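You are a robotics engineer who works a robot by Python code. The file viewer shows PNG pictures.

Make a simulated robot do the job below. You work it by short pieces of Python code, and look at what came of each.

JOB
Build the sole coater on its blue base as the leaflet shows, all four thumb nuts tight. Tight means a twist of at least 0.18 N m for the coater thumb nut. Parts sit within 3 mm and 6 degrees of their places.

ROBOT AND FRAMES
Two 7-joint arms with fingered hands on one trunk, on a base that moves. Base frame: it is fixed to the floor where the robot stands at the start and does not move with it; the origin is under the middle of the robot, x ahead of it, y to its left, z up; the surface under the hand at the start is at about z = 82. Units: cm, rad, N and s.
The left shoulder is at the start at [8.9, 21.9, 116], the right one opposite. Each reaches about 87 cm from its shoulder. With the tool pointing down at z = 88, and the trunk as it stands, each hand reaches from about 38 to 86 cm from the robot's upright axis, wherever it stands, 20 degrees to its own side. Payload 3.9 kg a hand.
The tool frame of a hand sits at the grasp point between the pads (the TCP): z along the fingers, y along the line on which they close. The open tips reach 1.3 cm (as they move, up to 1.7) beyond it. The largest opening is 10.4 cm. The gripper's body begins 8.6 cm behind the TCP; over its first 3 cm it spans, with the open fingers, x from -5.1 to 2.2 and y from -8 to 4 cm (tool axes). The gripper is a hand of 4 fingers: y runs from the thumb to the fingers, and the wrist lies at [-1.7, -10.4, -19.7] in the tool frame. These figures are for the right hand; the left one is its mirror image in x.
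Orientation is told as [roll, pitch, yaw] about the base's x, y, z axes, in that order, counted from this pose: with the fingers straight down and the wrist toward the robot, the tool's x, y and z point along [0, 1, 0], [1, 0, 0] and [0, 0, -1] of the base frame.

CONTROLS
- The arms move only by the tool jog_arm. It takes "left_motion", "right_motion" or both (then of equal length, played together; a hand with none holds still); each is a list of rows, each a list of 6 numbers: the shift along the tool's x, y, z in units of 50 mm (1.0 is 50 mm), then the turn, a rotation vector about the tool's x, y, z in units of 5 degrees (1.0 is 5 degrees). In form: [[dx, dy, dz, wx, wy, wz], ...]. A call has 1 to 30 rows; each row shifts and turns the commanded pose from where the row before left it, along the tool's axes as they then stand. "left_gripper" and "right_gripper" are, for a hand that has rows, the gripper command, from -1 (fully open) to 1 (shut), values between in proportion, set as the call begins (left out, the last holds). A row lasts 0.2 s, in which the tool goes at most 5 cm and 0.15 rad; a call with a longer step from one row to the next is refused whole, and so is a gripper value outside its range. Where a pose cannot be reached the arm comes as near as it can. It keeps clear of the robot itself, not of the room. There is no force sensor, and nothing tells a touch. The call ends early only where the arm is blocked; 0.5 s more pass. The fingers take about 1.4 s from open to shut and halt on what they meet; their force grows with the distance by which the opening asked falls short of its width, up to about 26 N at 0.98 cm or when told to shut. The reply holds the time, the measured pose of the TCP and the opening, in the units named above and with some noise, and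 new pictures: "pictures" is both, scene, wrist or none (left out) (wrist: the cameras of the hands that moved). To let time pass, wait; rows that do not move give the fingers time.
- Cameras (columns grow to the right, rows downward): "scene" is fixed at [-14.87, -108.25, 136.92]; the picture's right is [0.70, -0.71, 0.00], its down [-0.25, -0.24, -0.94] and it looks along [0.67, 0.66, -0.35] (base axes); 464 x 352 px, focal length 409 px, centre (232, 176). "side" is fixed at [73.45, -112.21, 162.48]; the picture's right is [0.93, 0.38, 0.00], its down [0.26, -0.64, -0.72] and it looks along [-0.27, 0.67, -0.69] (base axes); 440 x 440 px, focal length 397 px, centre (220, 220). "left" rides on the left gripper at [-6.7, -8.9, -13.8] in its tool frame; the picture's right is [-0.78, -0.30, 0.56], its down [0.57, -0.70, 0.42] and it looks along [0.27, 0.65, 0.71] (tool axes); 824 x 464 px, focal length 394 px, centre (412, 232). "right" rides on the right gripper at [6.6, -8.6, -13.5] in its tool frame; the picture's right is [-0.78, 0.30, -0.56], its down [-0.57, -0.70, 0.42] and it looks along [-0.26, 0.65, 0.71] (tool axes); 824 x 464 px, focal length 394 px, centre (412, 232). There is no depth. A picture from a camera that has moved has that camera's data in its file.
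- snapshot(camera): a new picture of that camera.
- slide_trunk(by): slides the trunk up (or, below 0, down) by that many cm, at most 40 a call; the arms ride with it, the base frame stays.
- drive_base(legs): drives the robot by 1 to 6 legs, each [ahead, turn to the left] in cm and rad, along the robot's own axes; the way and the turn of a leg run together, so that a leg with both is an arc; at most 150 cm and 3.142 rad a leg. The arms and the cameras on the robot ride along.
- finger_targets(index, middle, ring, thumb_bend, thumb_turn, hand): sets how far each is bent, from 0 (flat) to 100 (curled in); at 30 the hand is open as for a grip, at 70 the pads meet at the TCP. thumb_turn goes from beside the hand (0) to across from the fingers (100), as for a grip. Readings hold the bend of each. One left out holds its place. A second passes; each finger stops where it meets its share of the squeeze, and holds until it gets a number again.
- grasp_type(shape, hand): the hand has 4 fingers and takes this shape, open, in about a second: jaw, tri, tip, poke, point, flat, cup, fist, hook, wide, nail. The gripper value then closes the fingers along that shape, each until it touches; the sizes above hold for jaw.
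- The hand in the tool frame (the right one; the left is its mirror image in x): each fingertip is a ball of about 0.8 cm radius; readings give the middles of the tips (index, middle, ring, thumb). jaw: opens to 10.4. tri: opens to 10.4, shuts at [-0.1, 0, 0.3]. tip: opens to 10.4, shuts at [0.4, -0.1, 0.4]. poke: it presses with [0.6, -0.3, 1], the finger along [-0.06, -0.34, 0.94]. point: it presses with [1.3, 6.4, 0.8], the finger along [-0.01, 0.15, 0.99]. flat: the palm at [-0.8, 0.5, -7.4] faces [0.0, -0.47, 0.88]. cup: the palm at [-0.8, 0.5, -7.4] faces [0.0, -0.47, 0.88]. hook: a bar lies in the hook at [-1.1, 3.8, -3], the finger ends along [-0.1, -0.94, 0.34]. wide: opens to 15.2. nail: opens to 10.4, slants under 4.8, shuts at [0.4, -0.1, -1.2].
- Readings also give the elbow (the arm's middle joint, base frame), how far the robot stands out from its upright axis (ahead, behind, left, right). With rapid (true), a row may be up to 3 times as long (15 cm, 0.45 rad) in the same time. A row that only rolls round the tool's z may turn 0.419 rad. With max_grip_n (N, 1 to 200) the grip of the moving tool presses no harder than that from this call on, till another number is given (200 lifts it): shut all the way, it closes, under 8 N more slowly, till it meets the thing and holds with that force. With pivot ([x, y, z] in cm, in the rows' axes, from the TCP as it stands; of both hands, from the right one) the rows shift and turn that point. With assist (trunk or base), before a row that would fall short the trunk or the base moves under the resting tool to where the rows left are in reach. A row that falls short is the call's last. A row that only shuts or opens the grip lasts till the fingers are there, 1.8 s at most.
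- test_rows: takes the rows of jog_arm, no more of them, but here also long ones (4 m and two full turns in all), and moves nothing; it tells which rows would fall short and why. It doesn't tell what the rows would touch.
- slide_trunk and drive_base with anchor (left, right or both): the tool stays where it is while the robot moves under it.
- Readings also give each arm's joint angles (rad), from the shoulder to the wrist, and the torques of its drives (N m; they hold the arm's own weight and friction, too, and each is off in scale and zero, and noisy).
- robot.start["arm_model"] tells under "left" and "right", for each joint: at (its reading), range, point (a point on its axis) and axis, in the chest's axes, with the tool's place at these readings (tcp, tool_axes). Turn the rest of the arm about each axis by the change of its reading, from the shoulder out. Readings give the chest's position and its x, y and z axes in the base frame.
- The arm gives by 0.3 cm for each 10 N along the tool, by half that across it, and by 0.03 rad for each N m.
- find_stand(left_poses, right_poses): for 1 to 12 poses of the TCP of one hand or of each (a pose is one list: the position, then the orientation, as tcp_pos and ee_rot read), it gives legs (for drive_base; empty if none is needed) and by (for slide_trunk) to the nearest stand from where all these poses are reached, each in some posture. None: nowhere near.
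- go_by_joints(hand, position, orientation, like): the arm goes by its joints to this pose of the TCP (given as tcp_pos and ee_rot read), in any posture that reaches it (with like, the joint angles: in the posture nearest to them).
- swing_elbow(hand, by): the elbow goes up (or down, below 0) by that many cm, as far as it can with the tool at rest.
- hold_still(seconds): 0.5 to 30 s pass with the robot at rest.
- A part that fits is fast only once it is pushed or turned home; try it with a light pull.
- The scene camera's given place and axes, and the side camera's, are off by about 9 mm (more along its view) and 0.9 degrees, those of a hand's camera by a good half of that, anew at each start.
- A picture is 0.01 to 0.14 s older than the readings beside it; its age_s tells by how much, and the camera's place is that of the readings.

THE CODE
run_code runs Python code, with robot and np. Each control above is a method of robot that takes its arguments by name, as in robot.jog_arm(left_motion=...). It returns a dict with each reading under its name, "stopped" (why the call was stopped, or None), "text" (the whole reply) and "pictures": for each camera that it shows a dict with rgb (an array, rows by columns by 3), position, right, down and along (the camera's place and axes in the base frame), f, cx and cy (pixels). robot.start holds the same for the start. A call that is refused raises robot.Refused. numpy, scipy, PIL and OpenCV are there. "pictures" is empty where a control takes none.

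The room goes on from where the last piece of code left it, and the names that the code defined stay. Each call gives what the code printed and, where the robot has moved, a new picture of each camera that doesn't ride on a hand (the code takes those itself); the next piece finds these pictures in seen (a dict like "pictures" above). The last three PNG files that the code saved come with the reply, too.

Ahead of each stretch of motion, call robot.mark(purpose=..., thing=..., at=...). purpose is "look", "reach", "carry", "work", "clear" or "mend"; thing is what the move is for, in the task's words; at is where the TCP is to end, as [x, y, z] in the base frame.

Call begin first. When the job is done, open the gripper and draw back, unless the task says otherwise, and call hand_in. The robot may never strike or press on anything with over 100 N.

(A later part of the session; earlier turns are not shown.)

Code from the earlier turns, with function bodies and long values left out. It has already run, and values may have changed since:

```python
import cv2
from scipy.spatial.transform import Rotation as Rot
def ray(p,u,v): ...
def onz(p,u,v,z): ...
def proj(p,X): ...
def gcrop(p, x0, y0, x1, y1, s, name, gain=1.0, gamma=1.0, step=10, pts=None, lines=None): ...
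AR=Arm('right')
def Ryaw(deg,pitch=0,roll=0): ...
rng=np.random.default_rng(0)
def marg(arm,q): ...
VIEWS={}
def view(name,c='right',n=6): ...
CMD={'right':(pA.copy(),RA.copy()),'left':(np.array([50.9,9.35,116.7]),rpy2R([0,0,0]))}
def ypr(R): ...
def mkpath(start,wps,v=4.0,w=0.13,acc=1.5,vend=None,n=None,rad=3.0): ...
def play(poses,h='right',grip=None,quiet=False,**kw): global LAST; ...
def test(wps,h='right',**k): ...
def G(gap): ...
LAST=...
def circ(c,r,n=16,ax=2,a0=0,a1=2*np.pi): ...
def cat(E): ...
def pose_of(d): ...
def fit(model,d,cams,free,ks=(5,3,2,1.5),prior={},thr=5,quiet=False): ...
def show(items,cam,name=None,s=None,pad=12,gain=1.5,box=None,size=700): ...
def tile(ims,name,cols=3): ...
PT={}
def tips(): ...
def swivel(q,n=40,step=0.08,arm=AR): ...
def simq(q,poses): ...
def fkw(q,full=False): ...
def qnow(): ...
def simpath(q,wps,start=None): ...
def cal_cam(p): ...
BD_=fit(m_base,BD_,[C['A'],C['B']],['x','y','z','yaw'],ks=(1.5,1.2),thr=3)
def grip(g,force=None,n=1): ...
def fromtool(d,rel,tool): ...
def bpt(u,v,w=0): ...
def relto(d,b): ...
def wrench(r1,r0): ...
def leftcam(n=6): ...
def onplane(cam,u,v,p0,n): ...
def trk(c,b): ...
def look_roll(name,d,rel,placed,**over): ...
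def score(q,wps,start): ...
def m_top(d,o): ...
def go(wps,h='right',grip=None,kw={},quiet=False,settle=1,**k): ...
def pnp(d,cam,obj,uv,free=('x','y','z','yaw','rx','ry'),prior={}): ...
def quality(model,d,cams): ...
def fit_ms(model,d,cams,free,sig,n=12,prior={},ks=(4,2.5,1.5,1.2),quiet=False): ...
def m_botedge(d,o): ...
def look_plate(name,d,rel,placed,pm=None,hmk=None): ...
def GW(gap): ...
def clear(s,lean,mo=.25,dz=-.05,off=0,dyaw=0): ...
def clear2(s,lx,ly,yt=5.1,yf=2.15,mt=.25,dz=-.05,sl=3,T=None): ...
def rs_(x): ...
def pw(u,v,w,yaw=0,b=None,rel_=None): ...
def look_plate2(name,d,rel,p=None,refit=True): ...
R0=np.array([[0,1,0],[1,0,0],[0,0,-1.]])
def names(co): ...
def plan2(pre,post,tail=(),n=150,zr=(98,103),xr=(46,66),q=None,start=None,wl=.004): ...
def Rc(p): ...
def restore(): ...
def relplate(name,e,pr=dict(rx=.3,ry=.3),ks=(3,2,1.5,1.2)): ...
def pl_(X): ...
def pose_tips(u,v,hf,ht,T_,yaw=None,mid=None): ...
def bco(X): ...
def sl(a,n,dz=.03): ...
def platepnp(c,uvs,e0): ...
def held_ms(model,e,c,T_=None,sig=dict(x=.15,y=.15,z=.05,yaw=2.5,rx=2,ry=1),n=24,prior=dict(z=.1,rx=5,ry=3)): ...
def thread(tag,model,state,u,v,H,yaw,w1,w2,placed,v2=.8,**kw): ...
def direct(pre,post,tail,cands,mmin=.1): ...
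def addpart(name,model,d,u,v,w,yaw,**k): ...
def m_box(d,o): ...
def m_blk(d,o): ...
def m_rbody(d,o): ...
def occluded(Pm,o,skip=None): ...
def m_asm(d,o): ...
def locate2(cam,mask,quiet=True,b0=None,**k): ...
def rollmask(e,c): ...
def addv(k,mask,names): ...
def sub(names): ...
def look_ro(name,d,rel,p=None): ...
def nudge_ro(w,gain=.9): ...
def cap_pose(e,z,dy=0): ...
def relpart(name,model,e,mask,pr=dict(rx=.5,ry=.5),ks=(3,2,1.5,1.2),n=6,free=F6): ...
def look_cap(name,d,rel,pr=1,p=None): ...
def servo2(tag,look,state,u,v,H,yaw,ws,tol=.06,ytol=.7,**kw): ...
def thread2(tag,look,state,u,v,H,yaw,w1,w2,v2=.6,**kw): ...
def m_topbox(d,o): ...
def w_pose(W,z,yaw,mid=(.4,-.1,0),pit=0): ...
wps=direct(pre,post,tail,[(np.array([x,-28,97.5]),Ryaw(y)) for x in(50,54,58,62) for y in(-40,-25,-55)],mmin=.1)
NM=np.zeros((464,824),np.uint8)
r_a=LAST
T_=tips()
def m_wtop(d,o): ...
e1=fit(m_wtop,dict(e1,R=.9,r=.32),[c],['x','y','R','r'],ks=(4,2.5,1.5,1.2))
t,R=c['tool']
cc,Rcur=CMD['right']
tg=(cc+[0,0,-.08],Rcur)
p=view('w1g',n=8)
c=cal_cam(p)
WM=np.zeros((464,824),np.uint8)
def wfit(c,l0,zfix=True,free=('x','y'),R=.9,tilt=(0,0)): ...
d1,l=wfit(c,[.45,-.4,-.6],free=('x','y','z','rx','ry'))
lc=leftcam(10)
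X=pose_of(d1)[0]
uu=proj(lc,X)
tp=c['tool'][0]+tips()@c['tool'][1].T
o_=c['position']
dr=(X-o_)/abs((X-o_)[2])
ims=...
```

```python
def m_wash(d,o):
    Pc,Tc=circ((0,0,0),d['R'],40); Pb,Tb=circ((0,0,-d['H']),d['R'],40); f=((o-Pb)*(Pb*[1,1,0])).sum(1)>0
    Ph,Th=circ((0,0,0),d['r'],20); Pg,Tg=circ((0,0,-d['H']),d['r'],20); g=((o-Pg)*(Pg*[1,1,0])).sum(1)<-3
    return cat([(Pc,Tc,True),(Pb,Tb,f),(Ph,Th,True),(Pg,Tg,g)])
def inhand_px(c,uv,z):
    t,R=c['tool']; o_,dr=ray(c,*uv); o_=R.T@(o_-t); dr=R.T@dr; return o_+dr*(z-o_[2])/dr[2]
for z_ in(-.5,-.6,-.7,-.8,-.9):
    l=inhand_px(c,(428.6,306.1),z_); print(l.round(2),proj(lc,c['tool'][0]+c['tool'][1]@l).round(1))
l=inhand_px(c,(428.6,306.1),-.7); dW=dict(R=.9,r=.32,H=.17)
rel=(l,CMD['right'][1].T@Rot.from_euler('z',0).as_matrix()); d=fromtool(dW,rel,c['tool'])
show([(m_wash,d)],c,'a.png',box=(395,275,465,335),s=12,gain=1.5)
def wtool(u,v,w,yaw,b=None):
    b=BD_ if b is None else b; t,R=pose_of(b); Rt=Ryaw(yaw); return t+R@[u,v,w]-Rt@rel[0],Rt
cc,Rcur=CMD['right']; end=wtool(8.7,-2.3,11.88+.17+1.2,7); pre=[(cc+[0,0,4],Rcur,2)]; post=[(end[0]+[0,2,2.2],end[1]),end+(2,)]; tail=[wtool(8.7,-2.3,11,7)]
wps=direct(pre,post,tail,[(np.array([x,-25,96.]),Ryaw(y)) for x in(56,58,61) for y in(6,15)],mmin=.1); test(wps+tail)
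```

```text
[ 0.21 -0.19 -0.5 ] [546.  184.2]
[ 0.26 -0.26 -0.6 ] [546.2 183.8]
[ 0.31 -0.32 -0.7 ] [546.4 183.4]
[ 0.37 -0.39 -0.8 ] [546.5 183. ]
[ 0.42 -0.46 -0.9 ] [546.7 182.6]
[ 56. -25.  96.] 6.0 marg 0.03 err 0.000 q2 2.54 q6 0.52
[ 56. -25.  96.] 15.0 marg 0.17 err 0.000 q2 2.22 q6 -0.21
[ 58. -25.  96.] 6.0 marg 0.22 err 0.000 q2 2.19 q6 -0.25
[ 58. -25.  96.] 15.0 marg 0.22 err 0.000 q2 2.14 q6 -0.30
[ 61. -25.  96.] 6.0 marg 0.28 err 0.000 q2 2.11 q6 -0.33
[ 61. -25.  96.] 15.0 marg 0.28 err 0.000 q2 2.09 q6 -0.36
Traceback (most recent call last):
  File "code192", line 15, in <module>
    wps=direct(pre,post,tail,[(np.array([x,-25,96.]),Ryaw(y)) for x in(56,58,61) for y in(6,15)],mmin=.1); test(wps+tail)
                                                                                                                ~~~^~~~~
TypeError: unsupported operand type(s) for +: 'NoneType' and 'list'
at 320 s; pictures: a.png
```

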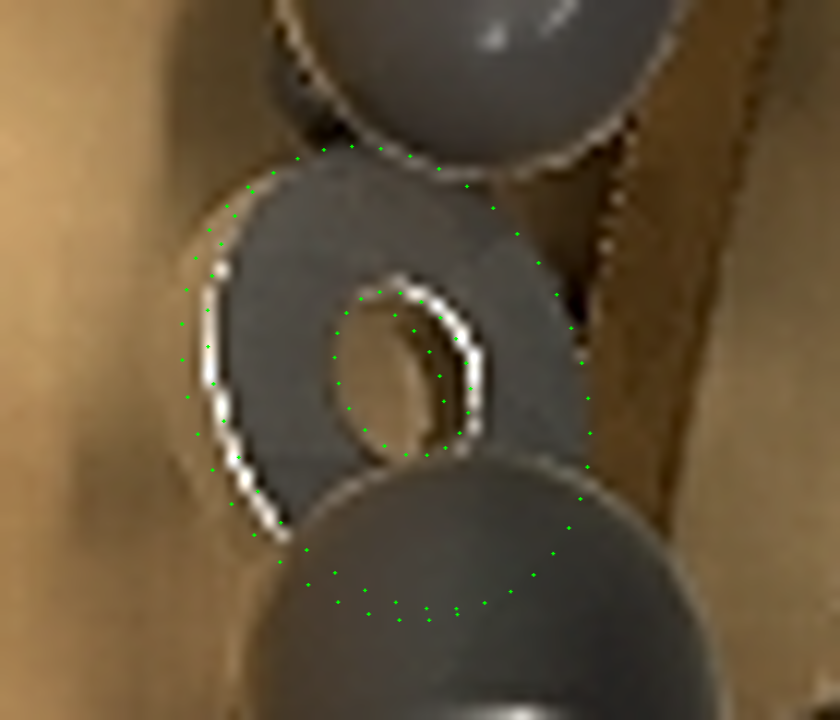

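```python
dW=dict(R=.9,r=.32,H=.25); l=inhand_px(c,(428.6,306.1),-.66); rel=(l,rel[1])
def evalpath(w_,q=None,start=None):
    q=qnow() if q is None else q; start=CMD['right'] if start is None else start
    po=mkpath(start,w_,v=4,w=.13); Q,E=simq(q,po); return min(marg(AR,x) for x in Q),E.max(),Q[:,1].max(),Q[:,5].max(),Q[-1],len(po)
for yw_ in(-60,-40,-20,7,30,50):
  for ym in (.5,):
    end=wtool(8.7,-2.3,11.88+.25+1.2,yw_); post=[(end[0]+[0,2,2.2],end[1]),end+(2,)]; tail=[wtool(8.7,-2.3,11,yw_)]
    for x in(56,60):
        m,E,q2,q6,qe,n=evalpath(pre+[(np.array([x,-25,95.]),Ryaw(5+(yw_-5)*ym))]+post+tail); print(yw_,x,'marg %.2f err %.3f q2 %.2f q6 %.2f'%(m,E,q2,q6),qe.round(2),n)
```

```text
-60 56 marg 0.19 err 0.000 q2 2.13 q6 -0.90 [-0.18  1.87 -0.36  1.78  1.01 -0.98  1.77] 21
-60 60 marg 0.29 err 0.000 q2 2.08 q6 -0.92 [-0.17  1.88 -0.37  1.79  1.02 -0.97  1.77] 21
-40 56 marg 0.17 err 0.000 q2 2.22 q6 -0.54 [-0.11  2.04 -0.61  1.81  1.03 -0.56  1.59] 21
-40 60 marg 0.28 err 0.000 q2 2.19 q6 -0.55 [-0.08  2.04 -0.64  1.81  1.03 -0.57  1.58] 21
-20 56 marg 0.17 err 0.000 q2 2.31 q6 -0.18 [-0.29  2.13 -0.53  1.75  1.22 -0.22  1.2 ] 21
-20 60 marg 0.27 err 0.000 q2 2.22 q6 -0.28 [-0.07  2.07 -0.7   1.77  1.23 -0.28  1.13] 21
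7 56 marg 0.03 err 0.000 q2 2.54 q6 0.54 [-0.88  2.4  -0.38  1.52  1.09  0.5   1.25] 21
7 60 marg 0.27 err 0.000 q2 2.12 q6 -0.31 [ 0.35  1.97 -0.92  1.57  2.27 -0.43 -0.37] 21
30 56 marg 0.19 err 0.000 q2 2.12 q6 -0.28 [ 0.48  1.84 -0.95  1.3   2.57 -0.79 -1.04] 21
30 60 marg 0.27 err 0.000 q2 2.02 q6 -0.41 [ 0.44  1.84 -0.91  1.3   2.56 -0.79 -1.03] 21
50 56 marg 0.20 err 0.000 q2 2.03 q6 -0.38 [ 0.55  1.68 -0.88  1.05  2.52 -1.13 -1.36] 21
50 60 marg 0.28 err 0.000 q2 1.94 q6 -0.49 [ 0.48  1.67 -0.78  1.05  2.48 -1.14 -1.34] 21
at 320 s; pictures: none, as the robot has not moved
```

```python
def plan3(pre,post,tail=(),n=120,zr=(94,100),xr=(50,64),tilt=14,dy=35,q=None,start=None,q2t=1.5,show_=3):
    q=qnow() if q is None else q; start=CMD['right'] if start is None else start
    a=pre[-1] if pre else start; b_=post[0]; ya,yb=ypr(a[1])[0],ypr(b_[1])[0]
    lo=np.array([xr[0],.3,zr[0],-dy,-tilt,-tilt]); hi=np.array([xr[1],.7,zr[1],dy,tilt,tilt])
    def mk(x): return (np.array([x[0],a[0][1]+(b_[0][1]-a[0][1])*x[1],x[2]]),Ryaw(ya+(yb-ya)*x[1]+x[3],x[4],x[5]))
    def ev(x):
        w_=list(pre)+[mk(x)]+list(post)+list(tail); m,E,q2,q6,qe,n_=evalpath(w_,q,start); P=np.array([start[0]]+[y[0] for y in w_]); L=np.linalg.norm(np.diff(P,axis=0),axis=1).sum()
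        return min(m,.15)-20*E-.5*max(0,q2-q2t)-.5*max(0,q6+.5)-.004*L-.003*n_-.0008*(abs(x[3])+abs(x[4])+abs(x[5])),m,q2,q6,qe,n_
    X=[np.clip([(a[0][0]+b_[0][0])/2,.5,(a[0][2]+b_[0][2])/2,0,0,0],lo,hi)]+[rng.uniform(lo,hi) for i in range(n//2)]; out=sorted([(ev(x),i,x) for i,x in enumerate(X)],key=lambda o:-o[0][0])
    best=out[0]
    for i in range(n//2):
        x=np.clip(best[2]+rng.normal(size=6)*(hi-lo)*.12,lo,hi); r=ev(x)
        if r[0]>best[0][0]: best=(r,0,x)
    r,_,x=best; print('via',x.round(1),'marg %.2f q2 %.2f q6 %.2f'%r[1:4],r[4].round(2),r[5])
    return list(pre)+[mk(x)]+list(post)
for yw_ in(7,-45,40):
    end=wtool(8.7,-2.3,11.88+.25+1.2,yw_); post=[(end[0]+[0,2,2.2],end[1]),end+(2,)]; tail=[wtool(8.7,-2.3,11,yw_)]
    w_=plan3(pre,post,tail,n=80)
print()
for q in swivel(qnow())[::3]: print(q.round(2),round(marg(AR,q),2),fkw(q,True)[2][3].round())
```

```text
via [ 52.3   0.3  96.8 -30.1  14.    1.3] marg 0.17 q2 1.50 q6 -0.92 [-0.37  1.33  0.35  1.58  1.44 -0.92 -0.12] 21
via [ 56.8   0.6  98.1 -35.    0.6   3.7] marg 0.17 q2 1.49 q6 -1.11 [-0.39  1.42  0.16  1.76  0.79 -1.11  1.25] 21
via [64.   0.7 94.5  4.8  2.9  9.3] marg 0.33 q2 1.85 q6 -0.65 [ 0.26  1.73 -0.59  1.18  2.46 -0.98 -1.16] 21

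[ 0.02 -0.33 -0.36  1.79 -0.57 -1.32  0.39] 0.07 [ 13. -10.  94.]
[ 0.06 -0.18 -0.43  1.81 -0.47 -1.38  0.51] 0.22 [ 14. -13.  93.]
[ 0.11 -0.03 -0.51  1.84 -0.37 -1.43  0.63] 0.37 [ 17. -17.  92.]
[ 0.17  0.11 -0.59  1.86 -0.27 -1.46  0.76] 0.51 [ 19. -20.  93.]
[ 0.23  0.25 -0.67  1.88 -0.16 -1.48  0.89] 0.52 [ 22. -23.  94.]
[ 0.3   0.38 -0.76  1.91 -0.06 -1.49  1.02] 0.52 [ 24. -26.  95.]
[ 0.39  0.5  -0.86  1.93  0.03 -1.49  1.15] 0.52 [ 27. -28.  97.]
[ 0.48  0.61 -0.96  1.95  0.12 -1.47  1.27] 0.54 [ 29. -30. 100.]
[ 0.59  0.71 -1.08  1.98  0.21 -1.44  1.39] 0.54 [ 32. -31. 103.]
[ 0.71  0.79 -1.2   1.99  0.28 -1.4   1.51] 0.52 [ 34. -32. 106.]
[ 0.84  0.85 -1.34  2.01  0.34 -1.36  1.62] 0.5 [ 36. -32. 109.]
[ 0.98  0.89 -1.48  2.02  0.4  -1.3   1.73] 0.49 [ 38. -32. 112.]
[ 1.12  0.92 -1.63  2.03  0.45 -1.25  1.83] 0.48 [ 39. -31. 115.]
[ 1.26  0.92 -1.77  2.04  0.49 -1.19  1.93] 0.47 [ 40. -30. 119.]
[ 1.4   0.9  -1.92  2.04  0.52 -1.12  2.03] 0.47 [ 41. -29. 122.]
[ 1.54  0.87 -2.07  2.05  0.55 -1.05  2.13] 0.47 [ 41. -27. 125.]
[ 1.67  0.81 -2.2   2.04  0.57 -0.98  2.24] 0.36 [ 42. -25. 127.]
[ 1.8   0.74 -2.33  2.04  0.58 -0.9   2.35] 0.23 [ 41. -22. 130.]
[ 1.91  0.65 -2.45  2.04  0.58 -0.81  2.48] 0.12 [ 41. -19. 133.]
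at 320 s; pictures: none, as the robot has not moved
```

```python
yw_=-50
end=wtool(8.7,-2.3,11.88+.25+1.2,yw_); post=[(end[0]+[0,2,2.2],end[1]),end+(2,)]; tail=[wtool(8.7,-2.3,11,yw_)]
wps=pre+[(np.array([56.5,-22,97.5]),Ryaw(-50))]+post; print(evalpath(wps+tail)); test(wps+tail)
m,E,q2,q6,qe,n_=evalpath(wps+tail)
if m>.1 and q2<1.8:
    go(wps,v=4,w=.12,acc=1.1); print(tips().tolist())
    NM2=np.zeros((464,824),np.uint8); cv2.fillPoly(NM2,[np.array([(398,415),(402,370),(410,345),(410,320),(403,300),(410,265),(420,215),(470,150),(824,100),(824,464),(450,464)])],1)
    p=view('w1h',n=8); c=cal_cam(p); d=fromtool(dW,rel,c['tool']); b=locate2(c,NM2,quiet=False); print(relto(d,b)[0].round(3))
    tile([show([(m_wash,d),(m_asm,b)],c,box=(200,130,600,464),s=2,gain=1.3),show([(m_wash,d),(m_asm,b)],c,box=(340,260,470,400),s=5,gain=1.5)],'a.png')
```

```text
(np.float64(0.08712554966734687), np.float64(0.0001016795088485185), np.float64(1.4923233755055845), np.float64(-1.1722036481542069), array([-0.352,  1.42 ,  0.125,  1.758,  0.767, -1.172,  1.34 ]), 21)
every row is in reach
right fingertips at the last pose, as now bent (base frame): [[59.7, -54.4, 95.1], [57.5, -54.7, 99.5], [55.8, -55.7, 100.1], [57.4, -52.9, 95.2]]
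at 320 s; pictures: scene, side
```

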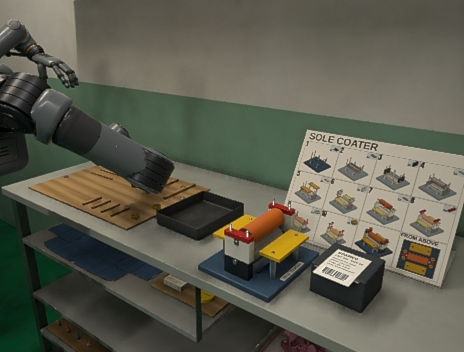

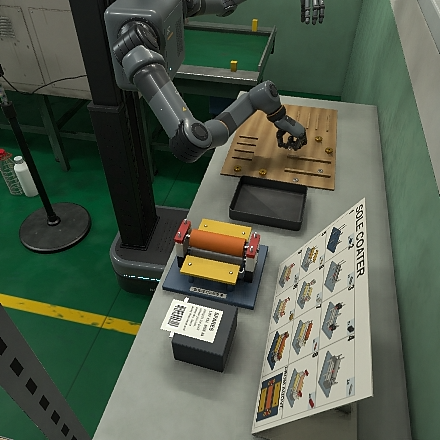

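```python
go(wps,v=4,w=.12,acc=1.1); print(tips().tolist())
NM2=np.zeros((464,824),np.uint8); cv2.fillPoly(NM2,[np.array([(398,415),(402,370),(410,345),(410,320),(403,300),(410,265),(420,215),(470,150),(824,100),(824,464),(450,464)])],1)
p=view('w1h',n=8); c=cal_cam(p); d=fromtool(dW,rel,c['tool']); b=locate2(c,NM2,quiet=False); print(relto(d,b)[0].round(3))
tile([show([(m_wash,d),(m_asm,b)],c,box=(200,130,600,464),s=2,gain=1.3),show([(m_wash,d),(m_asm,b)],c,box=(340,260,470,400),s=5,gain=1.5)],'a.png')
```

```text
t=324.2 right tcp [ 58.39 -54.15  96.43] ypr [-50.2   0.    0. ] err [ 0.02 -0.08  0.18] rerr [ 0.    0.   -0.19] gap 1.07 stop None q [-0.41  1.48  0.22  1.78  0.84 -1.2   1.33] ch 120.15
[[0.77, 0.97, -1.18], [-1.1, -0.16, -5.63], [-2.95, -0.56, -6.26], [0.12, -1.66, -1.31]]
x=49.42(0.01) y=-52.49(0.02) z=83.54(0.04) yaw=6.79(0.04) rx=0.13(0.06) ry=0.04(0.03) n [129] rms 0.29
[ 8.765 -2.253 13.593]
at 324 s; pictures: scene, side, a.png
```

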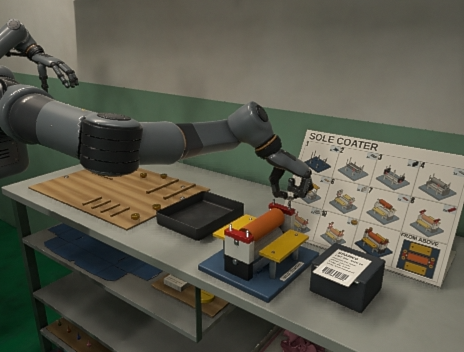

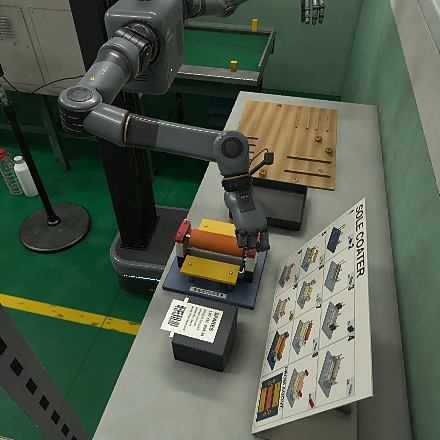

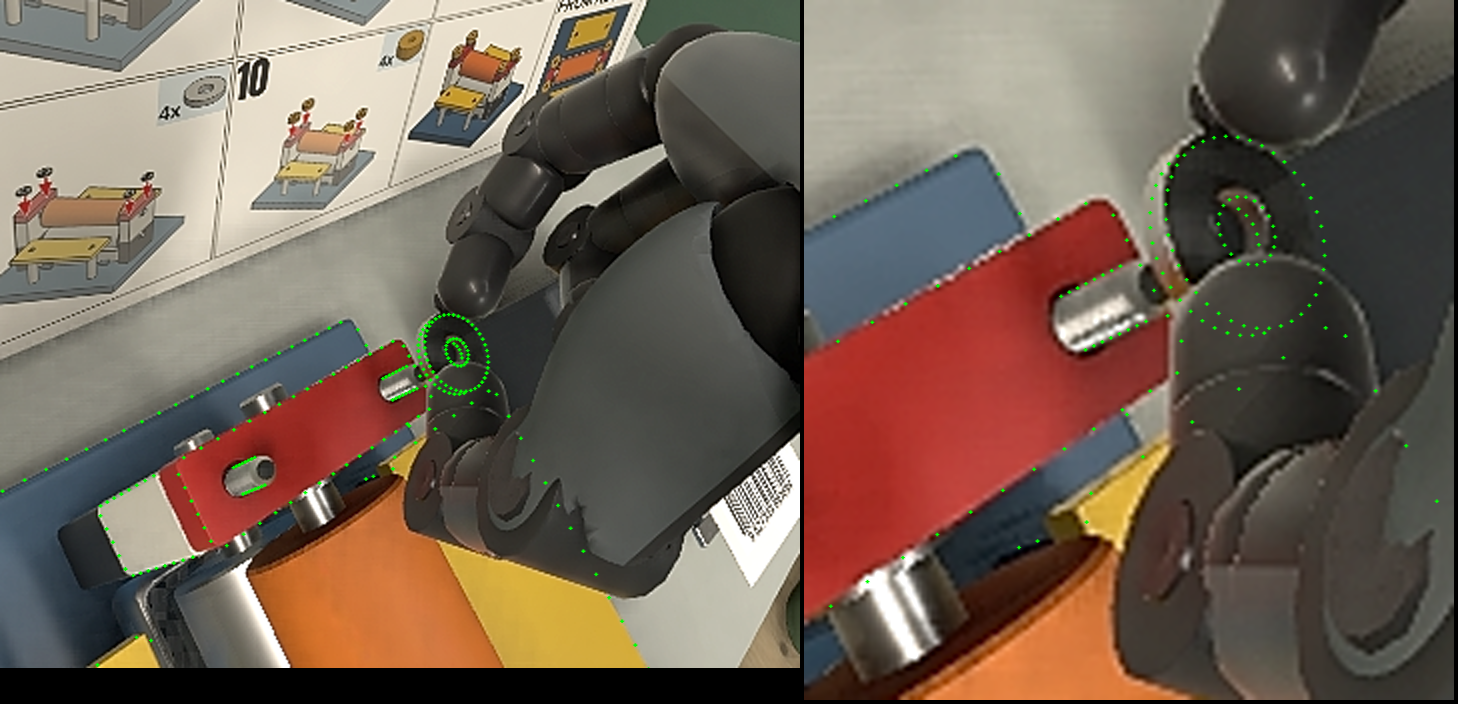

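```python
def circ3(cam,b,u,v,w,r):
    t,R=pose_of(b); a=np.linspace(0,2*np.pi,25); return proj(cam,t+np.c_[u+r*np.cos(a),v+r*np.sin(a),w+0*a]@R.T)
def zoom(c,ctr,h=18,s=16,lines=None,gain=2.0,gamma=.7): return gcrop(c,int(ctr[0]-h),int(ctr[1]-h),int(ctr[0]+h),int(ctr[1]+h),s,None,gain,gamma,5,lines=lines)
def wlines(c,d):
    t,R=pose_of(d); a=np.linspace(0,2*np.pi,41); return [proj(c,t+np.c_[r*np.cos(a),r*np.sin(a),z+0*a]@R.T) for r,z in((d['R'],0),(d['r'],0))]
L1=circ3(c,b,8.7,-2.3,11.88,.2); L2=circ3(c,b,8.7,2.3,11.88,.2)
print(L1[:-1].mean(0),L2[:-1].mean(0))
tile([zoom(c,L1.mean(0)-[4,-2],lines=[L1,circ3(c,b,8.7,-2.3,10.52,.35)]),zoom(c,L2.mean(0)-[5,-2],lines=[L2,circ3(c,b,8.7,2.3,10.52,.35)]),zoom(c,(427,305),24,12,lines=wlines(c,d),gain=2.6)],'a.png')
```

```text
[409.002 317.194] [332.854 364.264]
at 324 s; pictures: a.png
```

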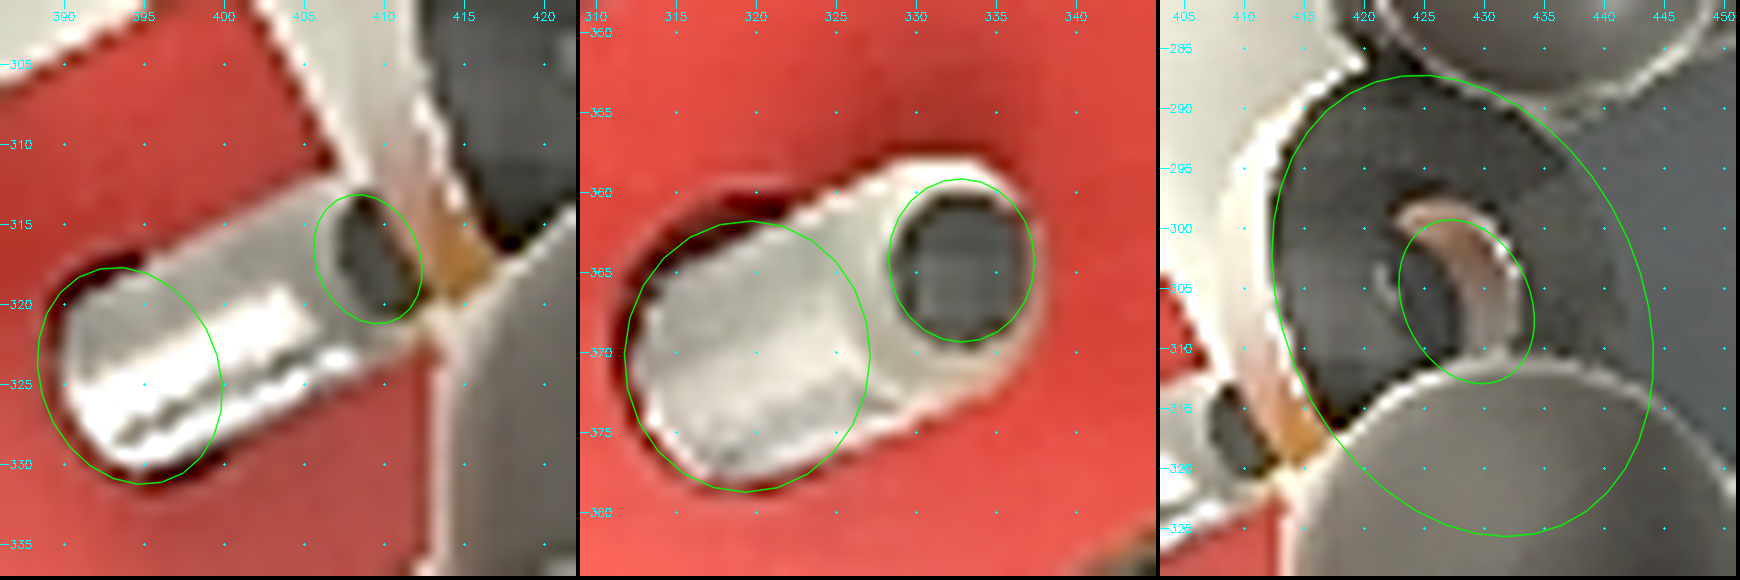

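```python
rel=(inhand_px(c,(427.4,304.7),-.66),rel[1]); tb,Rb=pose_of(b)
SA=Rb.T@(onplane(c,410.0,316.9,tb+Rb@[0,0,11.9],Rb[:,2])-tb); SB=Rb.T@(onplane(c,333.0,364.9,tb+Rb@[0,0,11.9],Rb[:,2])-tb); print(SA.round(3),SB.round(3),rel[0].round(3))
def werr(c,b,S,H):
    t,R=c['tool']; tb,Rb=pose_of(b); X=Rb.T@(t+R@rel[0]-tb); return X-[S[0],S[1],H]   # z = bottom height
def wmove(c,b,S,H,w,gain=.9,v=.4):
    er=werr(c,b,S,H); tb,Rb=pose_of(b); cc,Rcur=CMD['right']; go([(cc+Rb@[-gain*er[0],-gain*er[1],w-er[2]],Rcur)],v=v,quiet=True)
def wlook(name,S,H,mask=None):
    p=view(name,n=8); c=cal_cam(p); b=locate2(c,NM2 if mask is None else mask,quiet=False); print('err',werr(c,b,S,H).round(3),end=' '); trk(c,b); return c,b
print(werr(c,b,SA,.25))
wmove(c,b,SA,.25,12.15); c,b=wlook('w1i',SA,.25); d=fromtool(dW,rel,c['tool'])
tile([show([(m_asm,b)],c,box=(300,250,470,400),s=5,gain=1.5),zoom(c,(420,308),30,12,lines=wlines(c,d)+[circ3(c,b,*SA[:2],11.9,.19),circ3(c,b,*SA[:2],10.52,.3)],gain=2.4)],'a.png')
```

```text
[ 8.688 -2.346 11.9  ] [ 8.676  2.317 11.9  ] [ 0.374 -0.272 -0.66 ]
[ 0.159  0.117 13.343]
x=49.47(0.01) y=-52.41(0.02) z=83.41(0.03) yaw=6.80(0.04) rx=-0.06(0.08) ry=0.02(0.03) n [108] rms 0.25
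err [ 0.105 -0.045 12.238] true-cmd [0.155 0.006 0.35 ] [ 0.01 -0.04 -0.1 ]
at 325 s; pictures: scene, side, a.png
```

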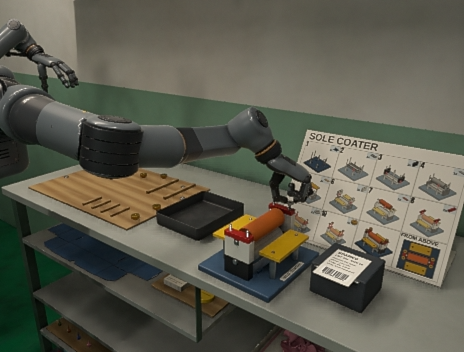

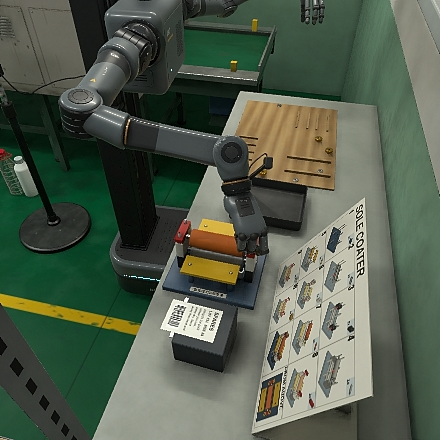

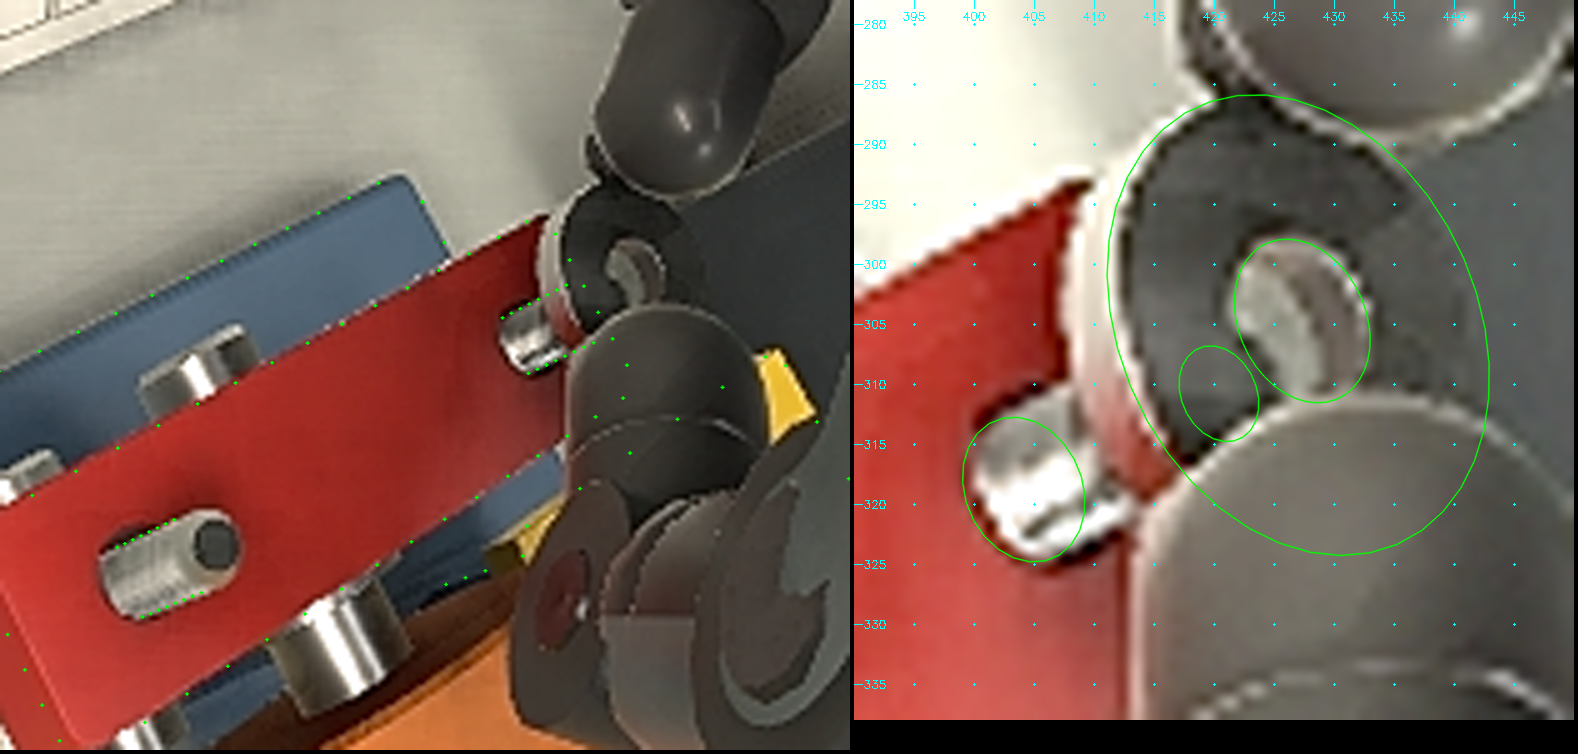

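```python
rel=(inhand_px(c,(427.6,304.9),-.66),rel[1])
wmove(c,b,SA,.25,12.05); c,b=wlook('w1j',SA,.25); er=werr(c,b,SA,.25); ims=[zoom(c,(420,308),30,10,lines=wlines(c,fromtool(dW,rel,c['tool']))+[circ3(c,b,*SA[:2],11.9,.19),circ3(c,b,*SA[:2],10.52,.3)],gain=2.4)]
if np.hypot(*er[:2])<.07:
    wmove(c,b,SA,.25,11.45,gain=.7,v=.2); c,b=wlook('w1k',SA,.25); print(tips().tolist())
    ims.append(zoom(c,(420,308),30,10,lines=wlines(c,fromtool(dW,rel,c['tool']))+[circ3(c,b,*SA[:2],11.9,.19),circ3(c,b,*SA[:2],10.52,.3)],gain=2.4))
tile(ims,'a.png')
```

```text
x=49.52(0.01) y=-52.42(0.02) z=83.47(0.04) yaw=6.77(0.04) rx=-0.05(0.08) ry=0.04(0.03) n [106] rms 0.27
err [ 0.021  0.017 11.977] true-cmd [0.164 0.029 0.278] [-0.   -0.06 -0.12]
x=49.48(0.01) y=-52.44(0.02) z=83.56(0.04) yaw=6.83(0.04) rx=-0.06(0.08) ry=0.06(0.03) n [101] rms 0.27
err [-0.044 -0.036 11.324] true-cmd [ 0.119 -0.017  0.152] [-0.   -0.07 -0.14]
[[0.77, 0.97, -1.18], [-1.1, -0.16, -5.63], [-2.95, -0.56, -6.26], [0.12, -1.66, -1.31]]
at 327 s; pictures: scene, side, a.png
```

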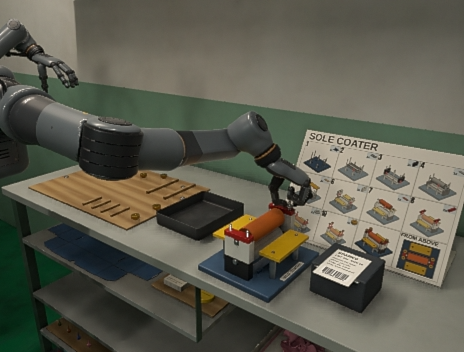

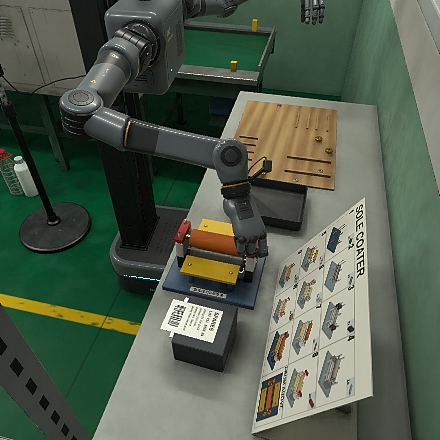

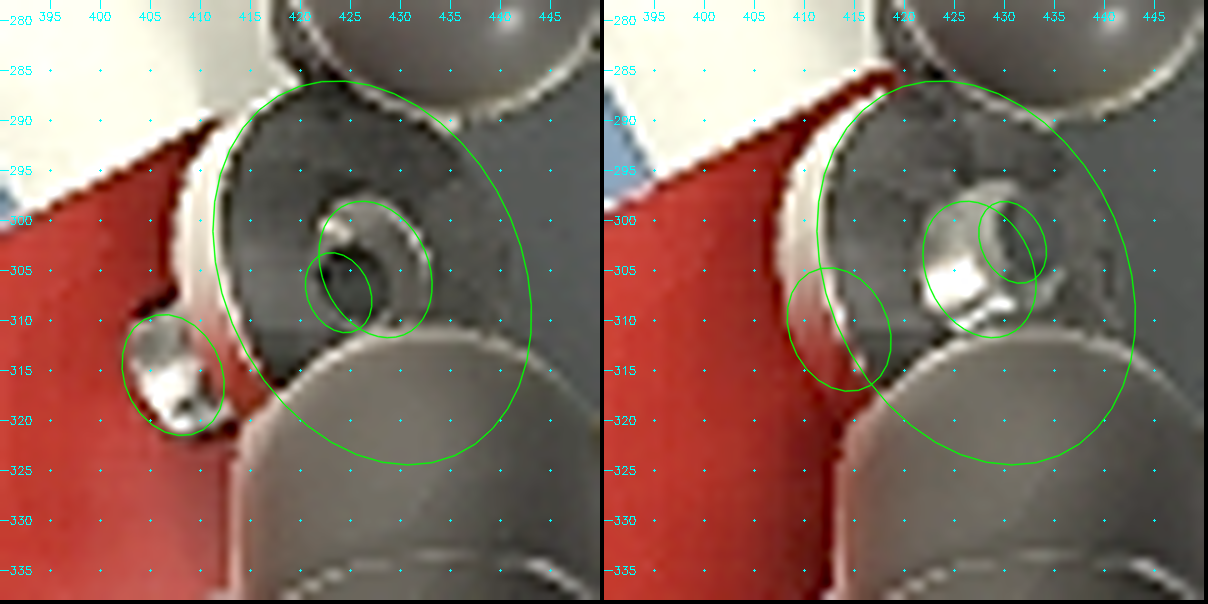

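```python
wmove(c,b,SA,.25,10.85,gain=.6,v=.3)
robot.mark(purpose='clear',thing='first washer',at=(CMD['right'][0]+[0,0,5]).tolist())
grip(G(2.5)); p=view('w1r',n=6); c=cal_cam(p)
ims=[gcrop(c,370,250,480,370,6,None,1.7,.85,20)]
ca=cal_cam(VIEWS['r1a']); cb=cal_cam(VIEWS['w1a'])
for nm,cv_,u_,v_,z_ in [('tray corner',ca,571,381,86),('tray wall a',ca,533,392,86),('tray wall',cb,590,380,86),('tray wall',cb,588,460,86),('board -y',cb,560,400,82.87),('board -y',ca,490,450,82.87),('board +x',ca,400,205,82.87),('board +x',ca,470,250,82.87),('strip2 end',ca,450,246,83.47),('strip2 +y edge',ca,437,330,83.47),('strip2 -x end',ca,415,453,83.47),('strip1 -y edge',ca,375,200,83.47),('strip1 -y edge',ca,300,410,83.47)]:
    print(nm,onz(cv_,u_,v_,z_).round(2))
for k in('w2','w3','w4'): print(k,{a:round(v,2) for a,v in PT[k][1].items()})
lc=leftcam(4); ims.append(gcrop(lc,450,60,700,260,4,None,1.3,1,20)); tile(ims,'a.png')
```

```text
t=328.9 right tcp [ 58.32 -54.14  94.02] ypr [-50.2  -0.1   0. ] err [0.16 0.   0.15] rerr [-0.04 -0.04 -0.19] gap 2.5 stop None q [-0.39  1.46  0.15  1.77  0.8  -1.16  1.36] ch 120.15
 tips [[0.87, 1.93, -1.19], [-1.12, -0.23, -4.62], [-3.0, -0.66, -5.42], [0.08, -2.25, -1.31]] [71.0, 93.0, 95.0, 50.0, 100.0]
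tray corner [ 63.97 -15.58  86.  ]
tray wall a [ 61.2  -11.96  86.  ]
tray wall [ 59.99 -10.69  86.  ]
tray wall [ 54.77 -10.97  86.  ]
board -y [ 59.43 -11.57  82.87]
board -y [ 57.68 -11.97  82.87]
board +x [70.36  1.2  82.87]
board +x [71.44 -6.11 82.87]
strip2 end [69.67 -3.87 83.47]
strip2 +y edge [62.44 -5.1  83.47]
strip2 -x end [54.9  -6.17 83.47]
strip1 -y edge [68.49  3.21 83.47]
strip1 -y edge [53.8   0.92 83.47]
w2 {'x': 65.85, 'y': -2.16, 'z': 83.1, 'R': 0.9, 'H': 0.2, 'r': 0.32}
w3 {'x': 59.48, 'y': -9.86, 'z': 83.12, 'R': 0.9, 'H': 0.2, 'r': 0.32}
w4 {'x': 41.13, 'y': 35.74, 'z': 83.1, 'R': 0.9, 'H': 0.2, 'r': 0.32}
at 329 s; pictures: scene, side, a.png
```

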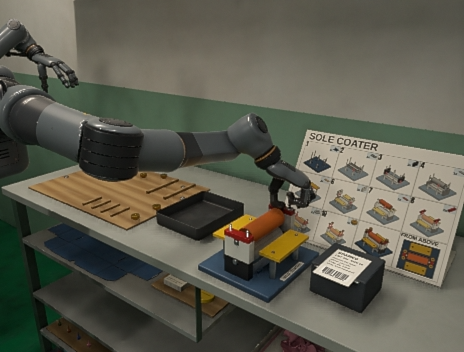

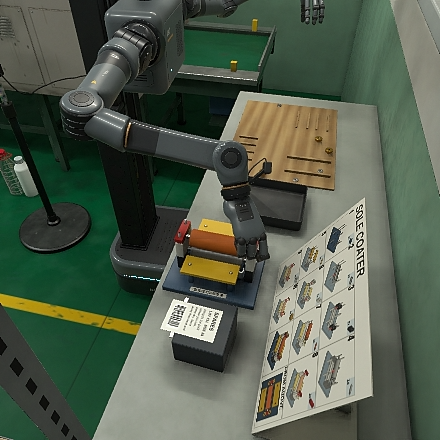

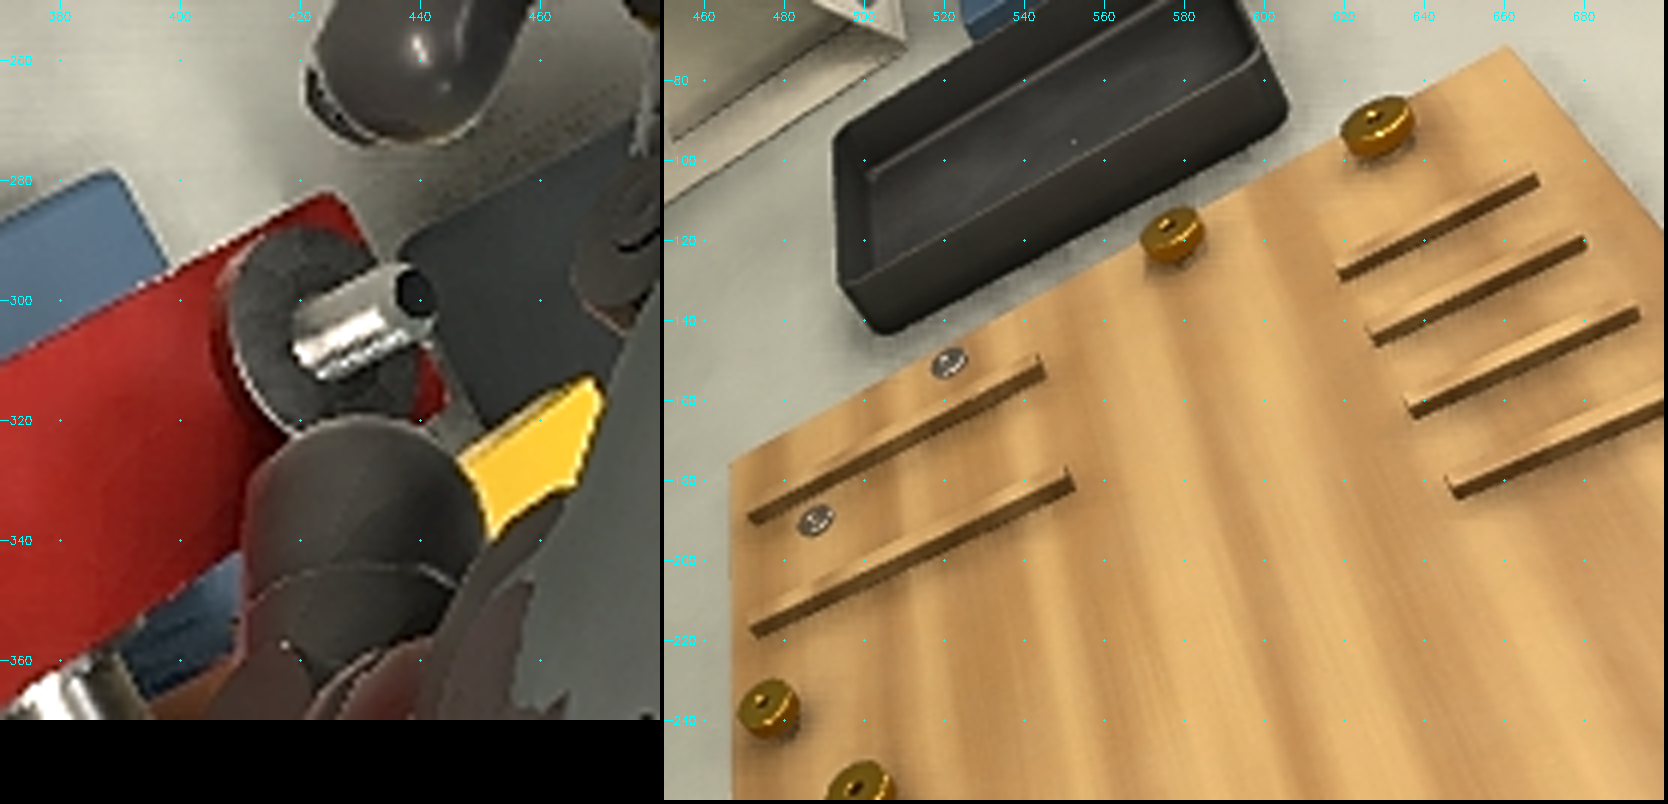

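```python
for uv_,z_ in [((506,143),82),((604,92),82),((497,131),86),((597,72),86),((467,176),82.87),((660,72),82.87)]: print(uv_,onz(lc,*uv_,z_).round(2))
cv_=cal_cam(VIEWS['w1b']); t,R=cv_['tool']
for nm,uv_,x_ in [('mid PIP',(487,237),-.3),('mid DIP',(478,285),-.3),('idx DIP',(438,222),1.75),('thumb IP',(408,388),1.1)]:
    print(nm,(R.T@(onplane(cv_,*uv_,t+R@[x_,0,0],R[:,0])-t)).round(2))
```

```text
(506, 143) [ 63.7 -16.2  82. ]
(604, 92) [ 44.19 -18.22  82.  ]
(497, 131) [ 63.42 -15.29  86.  ]
(597, 72) [ 43.91 -18.71  86.  ]
(467, 176) [71.7  -9.42 82.87]
(660, 72) [ 35.52 -15.14  82.87]
mid PIP [-0.3   3.31 -2.97]
mid DIP [-0.3   0.29 -3.18]
idx DIP [ 1.75  3.51 -1.57]
thumb IP [ 1.1  -4.91 -2.63]
at 329 s; pictures: none, as the robot has not moved
```

```python
MID=np.array([.42,-.2,0])
def to_washer(key,yaw,rise=4.5,**pk):
    W=PT[key][1]; cc,Rcur=CMD['right']; pre=[(cc+[0,0,rise],Rcur,2)]; post=[w_pose(W,88,yaw,MID),w_pose(W,84.6,yaw,MID)+(2,)]; tail=[w_pose(W,82.3,yaw,MID)]
    return plan3(pre,post,tail,**pk),tail
wps,tail=to_washer('w2',7,n=60,zr=(93,98),xr=(55,66),tilt=4,dy=25); s_,q1=simpath(qnow(),wps+tail,CMD['right']); print(s_); test(wps+tail)
st_=fkw(q1)
for yw_ in(7,-20,-50):
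    end=wtool(8.7,2.3,12.7,yw_); print(yw_,evalpath([(st_[0]+[0,0,6],st_[1]),(np.array([61,-24,96.]),Ryaw((7+yw_)/2)),(end[0]+[0,2,2.2],end[1]),end],q1,st_))
```

```text
via [60.2  0.3 93.  -3.1 -4.   2.9] marg 0.42 q2 1.49 q6 -1.12 [ 0.65  0.77 -0.96  1.66  0.39 -1.12  1.14] 20
err 0.000 marg 0.42 q2max 1.49 q6max -1.13 end [ 0.64  0.76 -0.95  1.65  0.39 -1.13  1.13] elb [ 33. -32. 104.]
every row is in reach
right fingertips at the last pose, as now bent (base frame): [[68.0, -1.5, 83.4], [66.0, -3.7, 86.8], [65.9, -5.7, 87.6], [64.0, -2.8, 83.5]]
7 (np.float64(0.029999999999999805), np.float64(0.00018548461073806234), np.float64(2.5356300000000003), np.float64(0.38672373974533103), array([-0.583,  2.437, -0.541,  1.732,  1.072,  0.387,  1.23 ]), 16)
-20 (np.float64(0.3485830904304228), np.float64(0.00018278543348260523), np.float64(1.7077310311508354), np.float64(-0.8964006485540423), array([-0.644,  1.472,  0.402,  1.877,  1.002, -0.896,  0.855]), 16)
-50 (np.float64(0.35569008048600104), np.float64(7.649825234074221e-05), np.float64(1.5424563313433979), np.float64(-1.1568789973643017), array([-0.419,  1.474,  0.194,  1.907,  0.789, -1.259,  1.443]), 16)
at 329 s; pictures: scene, side
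```

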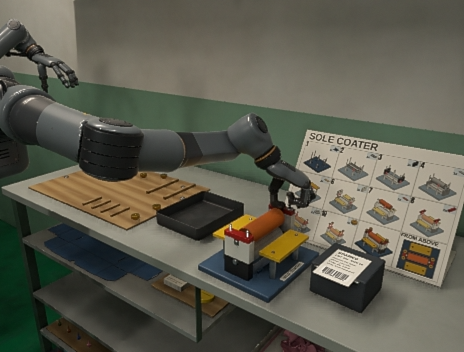

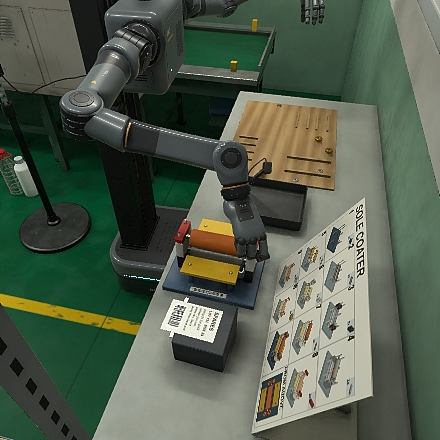

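```python
wps,tail=to_washer('w2',7,n=40,zr=(96,98),xr=(55,66),tilt=2,dy=20); test(wps+tail)
robot.mark(purpose='reach',thing='second washer',at=tail[0][0].tolist())
go(wps,v=4.3,w=.12); T_=tips(); print(T_.tolist())
def see_washer(name,key):
    p=view(name,n=8); c=cal_cam(p); c['mask']=NM
    e=fit(m_wtop,dict(PT[key][1],z=83.1),[c],['x','y'],ks=(6,4,2.5,1.5,1.2)); e=fit(m_wash,dict(e,H=.25),[c],['x','y'],ks=(1.5,1.2)); t,R=c['tool']; l=R.T@(np.array([e['x'],e['y'],e['z']])-t); print('in tool',l.round(2))
    return c,e,l
c,e,l=see_washer('w2a','w2')
tile([show([(m_wash,e)],c,box=(300,180,520,420),s=3,gain=1.4),zoom(c,proj(c,[e['x'],e['y'],e['z']]),24,12,lines=wlines(c,e),gain=1.4)],'a.png')
```

```text
via [61.6  0.3 96.   5.   0.4  1.9] marg 0.46 q2 1.55 q6 -1.10 [ 0.65  0.77 -0.95  1.66  0.39 -1.12  1.14] 20
every row is in reach
right fingertips at the last pose, as now bent (base frame): [[68.0, -1.5, 83.4], [66.0, -3.7, 86.8], [65.9, -5.7, 87.6], [64.0, -2.8, 83.5]]
t=332.9 right tcp [66.05 -2.58 84.3 ] ypr [ 6.9 -0.2 -0.2] err [-0.05 -0.03 -0.3 ] rerr [-0.15 -0.19 -0.12] gap 2.5 stop None q [ 0.65  0.77 -0.92  1.69  0.41 -1.18  1.11] ch 120.12
[[0.87, 1.93, -1.19], [-1.12, -0.23, -4.62], [-3.0, -0.66, -5.42], [0.08, -2.25, -1.31]]
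x=65.64(0.00) y=-2.19(0.01) n [42] rms 0.22
x=65.65(0.00) y=-2.19(0.00) n [76] rms 0.19
in tool [ 0.42 -0.39  1.22]
at 333 s; pictures: scene, side, a.png
```

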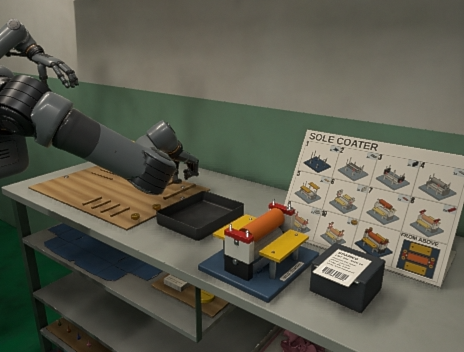

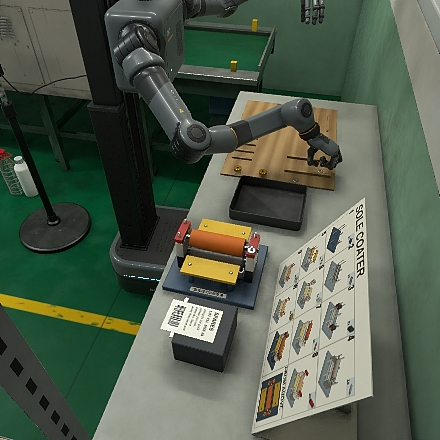

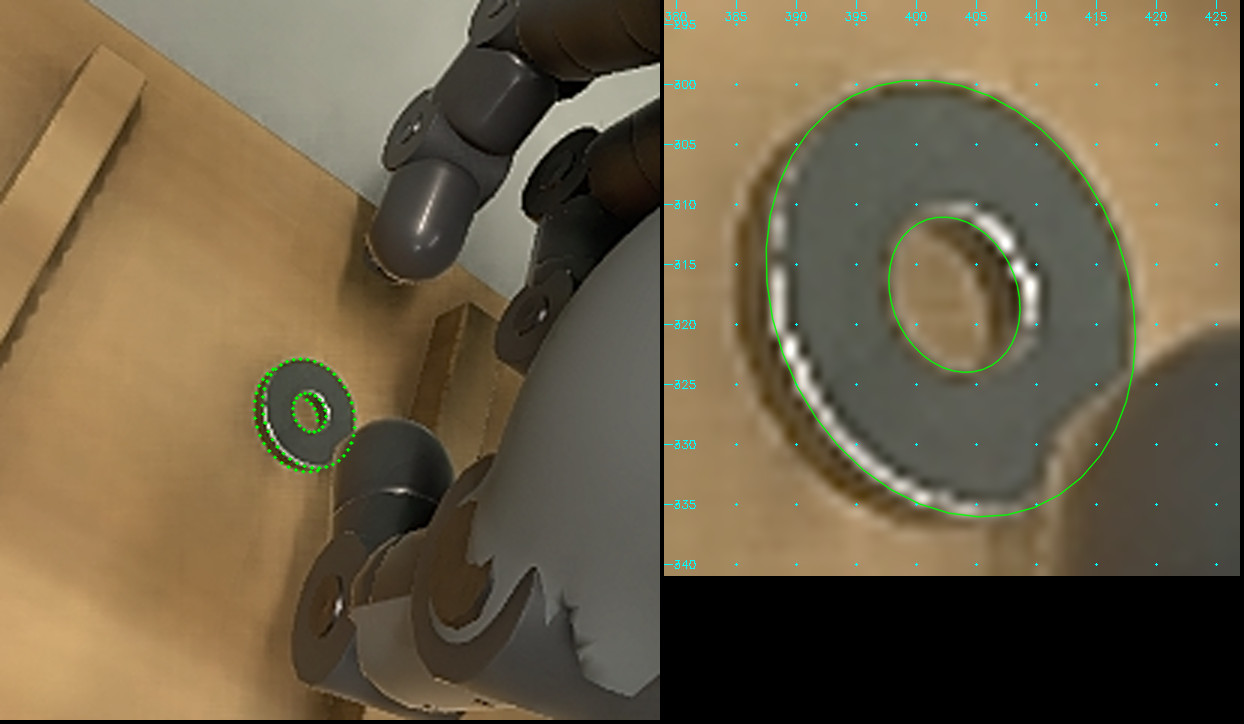

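```python
def depth_washer(c,e):
    e=fit(m_wtop,dict(e,R=.907,r=.32),[c],['x','y','z','r'],ks=(2,1.5,1.2),prior=dict(z=.15)); t,R=c['tool']; return e,R.T@(np.array([e['x'],e['y'],e['z']])-t)
for k in('w1b','w1c','w1d','w1e'):
    cv_=cal_cam(VIEWS[k]); cv_['mask']=NM; print(k,depth_washer(cv_,dict(PT['w1'][1],x=53.82,y=4.47,z=83.1))[1].round(2))
e,l=depth_washer(c,e); print(l.round(2))
def land(l,extra=.1):
    cc,Rcur=CMD['right']; tg=cc+Rcur@(l-[.38,-.12,-.73-extra])
    go([(tg+[0,0,.7],Rcur,.8),(tg,Rcur,.3)]); print(tips()[[0,3]].tolist())
land(l)
p=view('w2b',n=6); c=cal_cam(p); c['mask']=NM; e,l=depth_washer(c,e); print(l.round(2))
show([(m_wtop,e)],c,'a.png',box=(350,220,500,400),s=4,gain=1.6)
```

```text
x=53.84(0.04) y=4.49(0.03) z=83.09(0.07) r=0.32(0.01) n [48] rms 0.18
w1b [ 0.45 -0.13  2.1 ]
x=53.81(0.05) y=4.47(0.03) z=83.11(0.06) r=0.32(0.01) n [45] rms 0.14
w1c [ 0.33  0.08 -0.3 ]
x=53.77(0.04) y=4.47(0.03) z=83.09(0.06) r=0.32(0.01) n [45] rms 0.13
w1d [ 0.33 -0.02 -0.6 ]
x=53.81(0.04) y=4.52(0.03) z=83.19(0.06) r=0.32(0.01) n [47] rms 0.15
w1e [ 0.41 -0.11 -0.82]
x=65.65(0.05) y=-2.20(0.03) z=83.09(0.07) r=0.31(0.01) n [41] rms 0.18
[ 0.41 -0.39  1.24]
t=334.3 right tcp [65.99 -2.61 82.64] ypr [ 6.9 -0.2 -0.2] err [ 0.16 -0.06  0.11] rerr [-0.15 -0.19 -0.12] gap 2.5 stop None q [ 0.63  0.76 -0.93  1.66  0.38 -1.14  1.12] ch 120.12
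[[0.87, 1.93, -1.19], [0.08, -2.25, -1.31]]
x=65.71(0.08) y=-2.13(0.04) z=83.11(0.12) r=0.30(0.01) n [25] rms 0.16
[ 0.58 -0.21 -0.52]
at 334 s; pictures: scene, side, a.png
```

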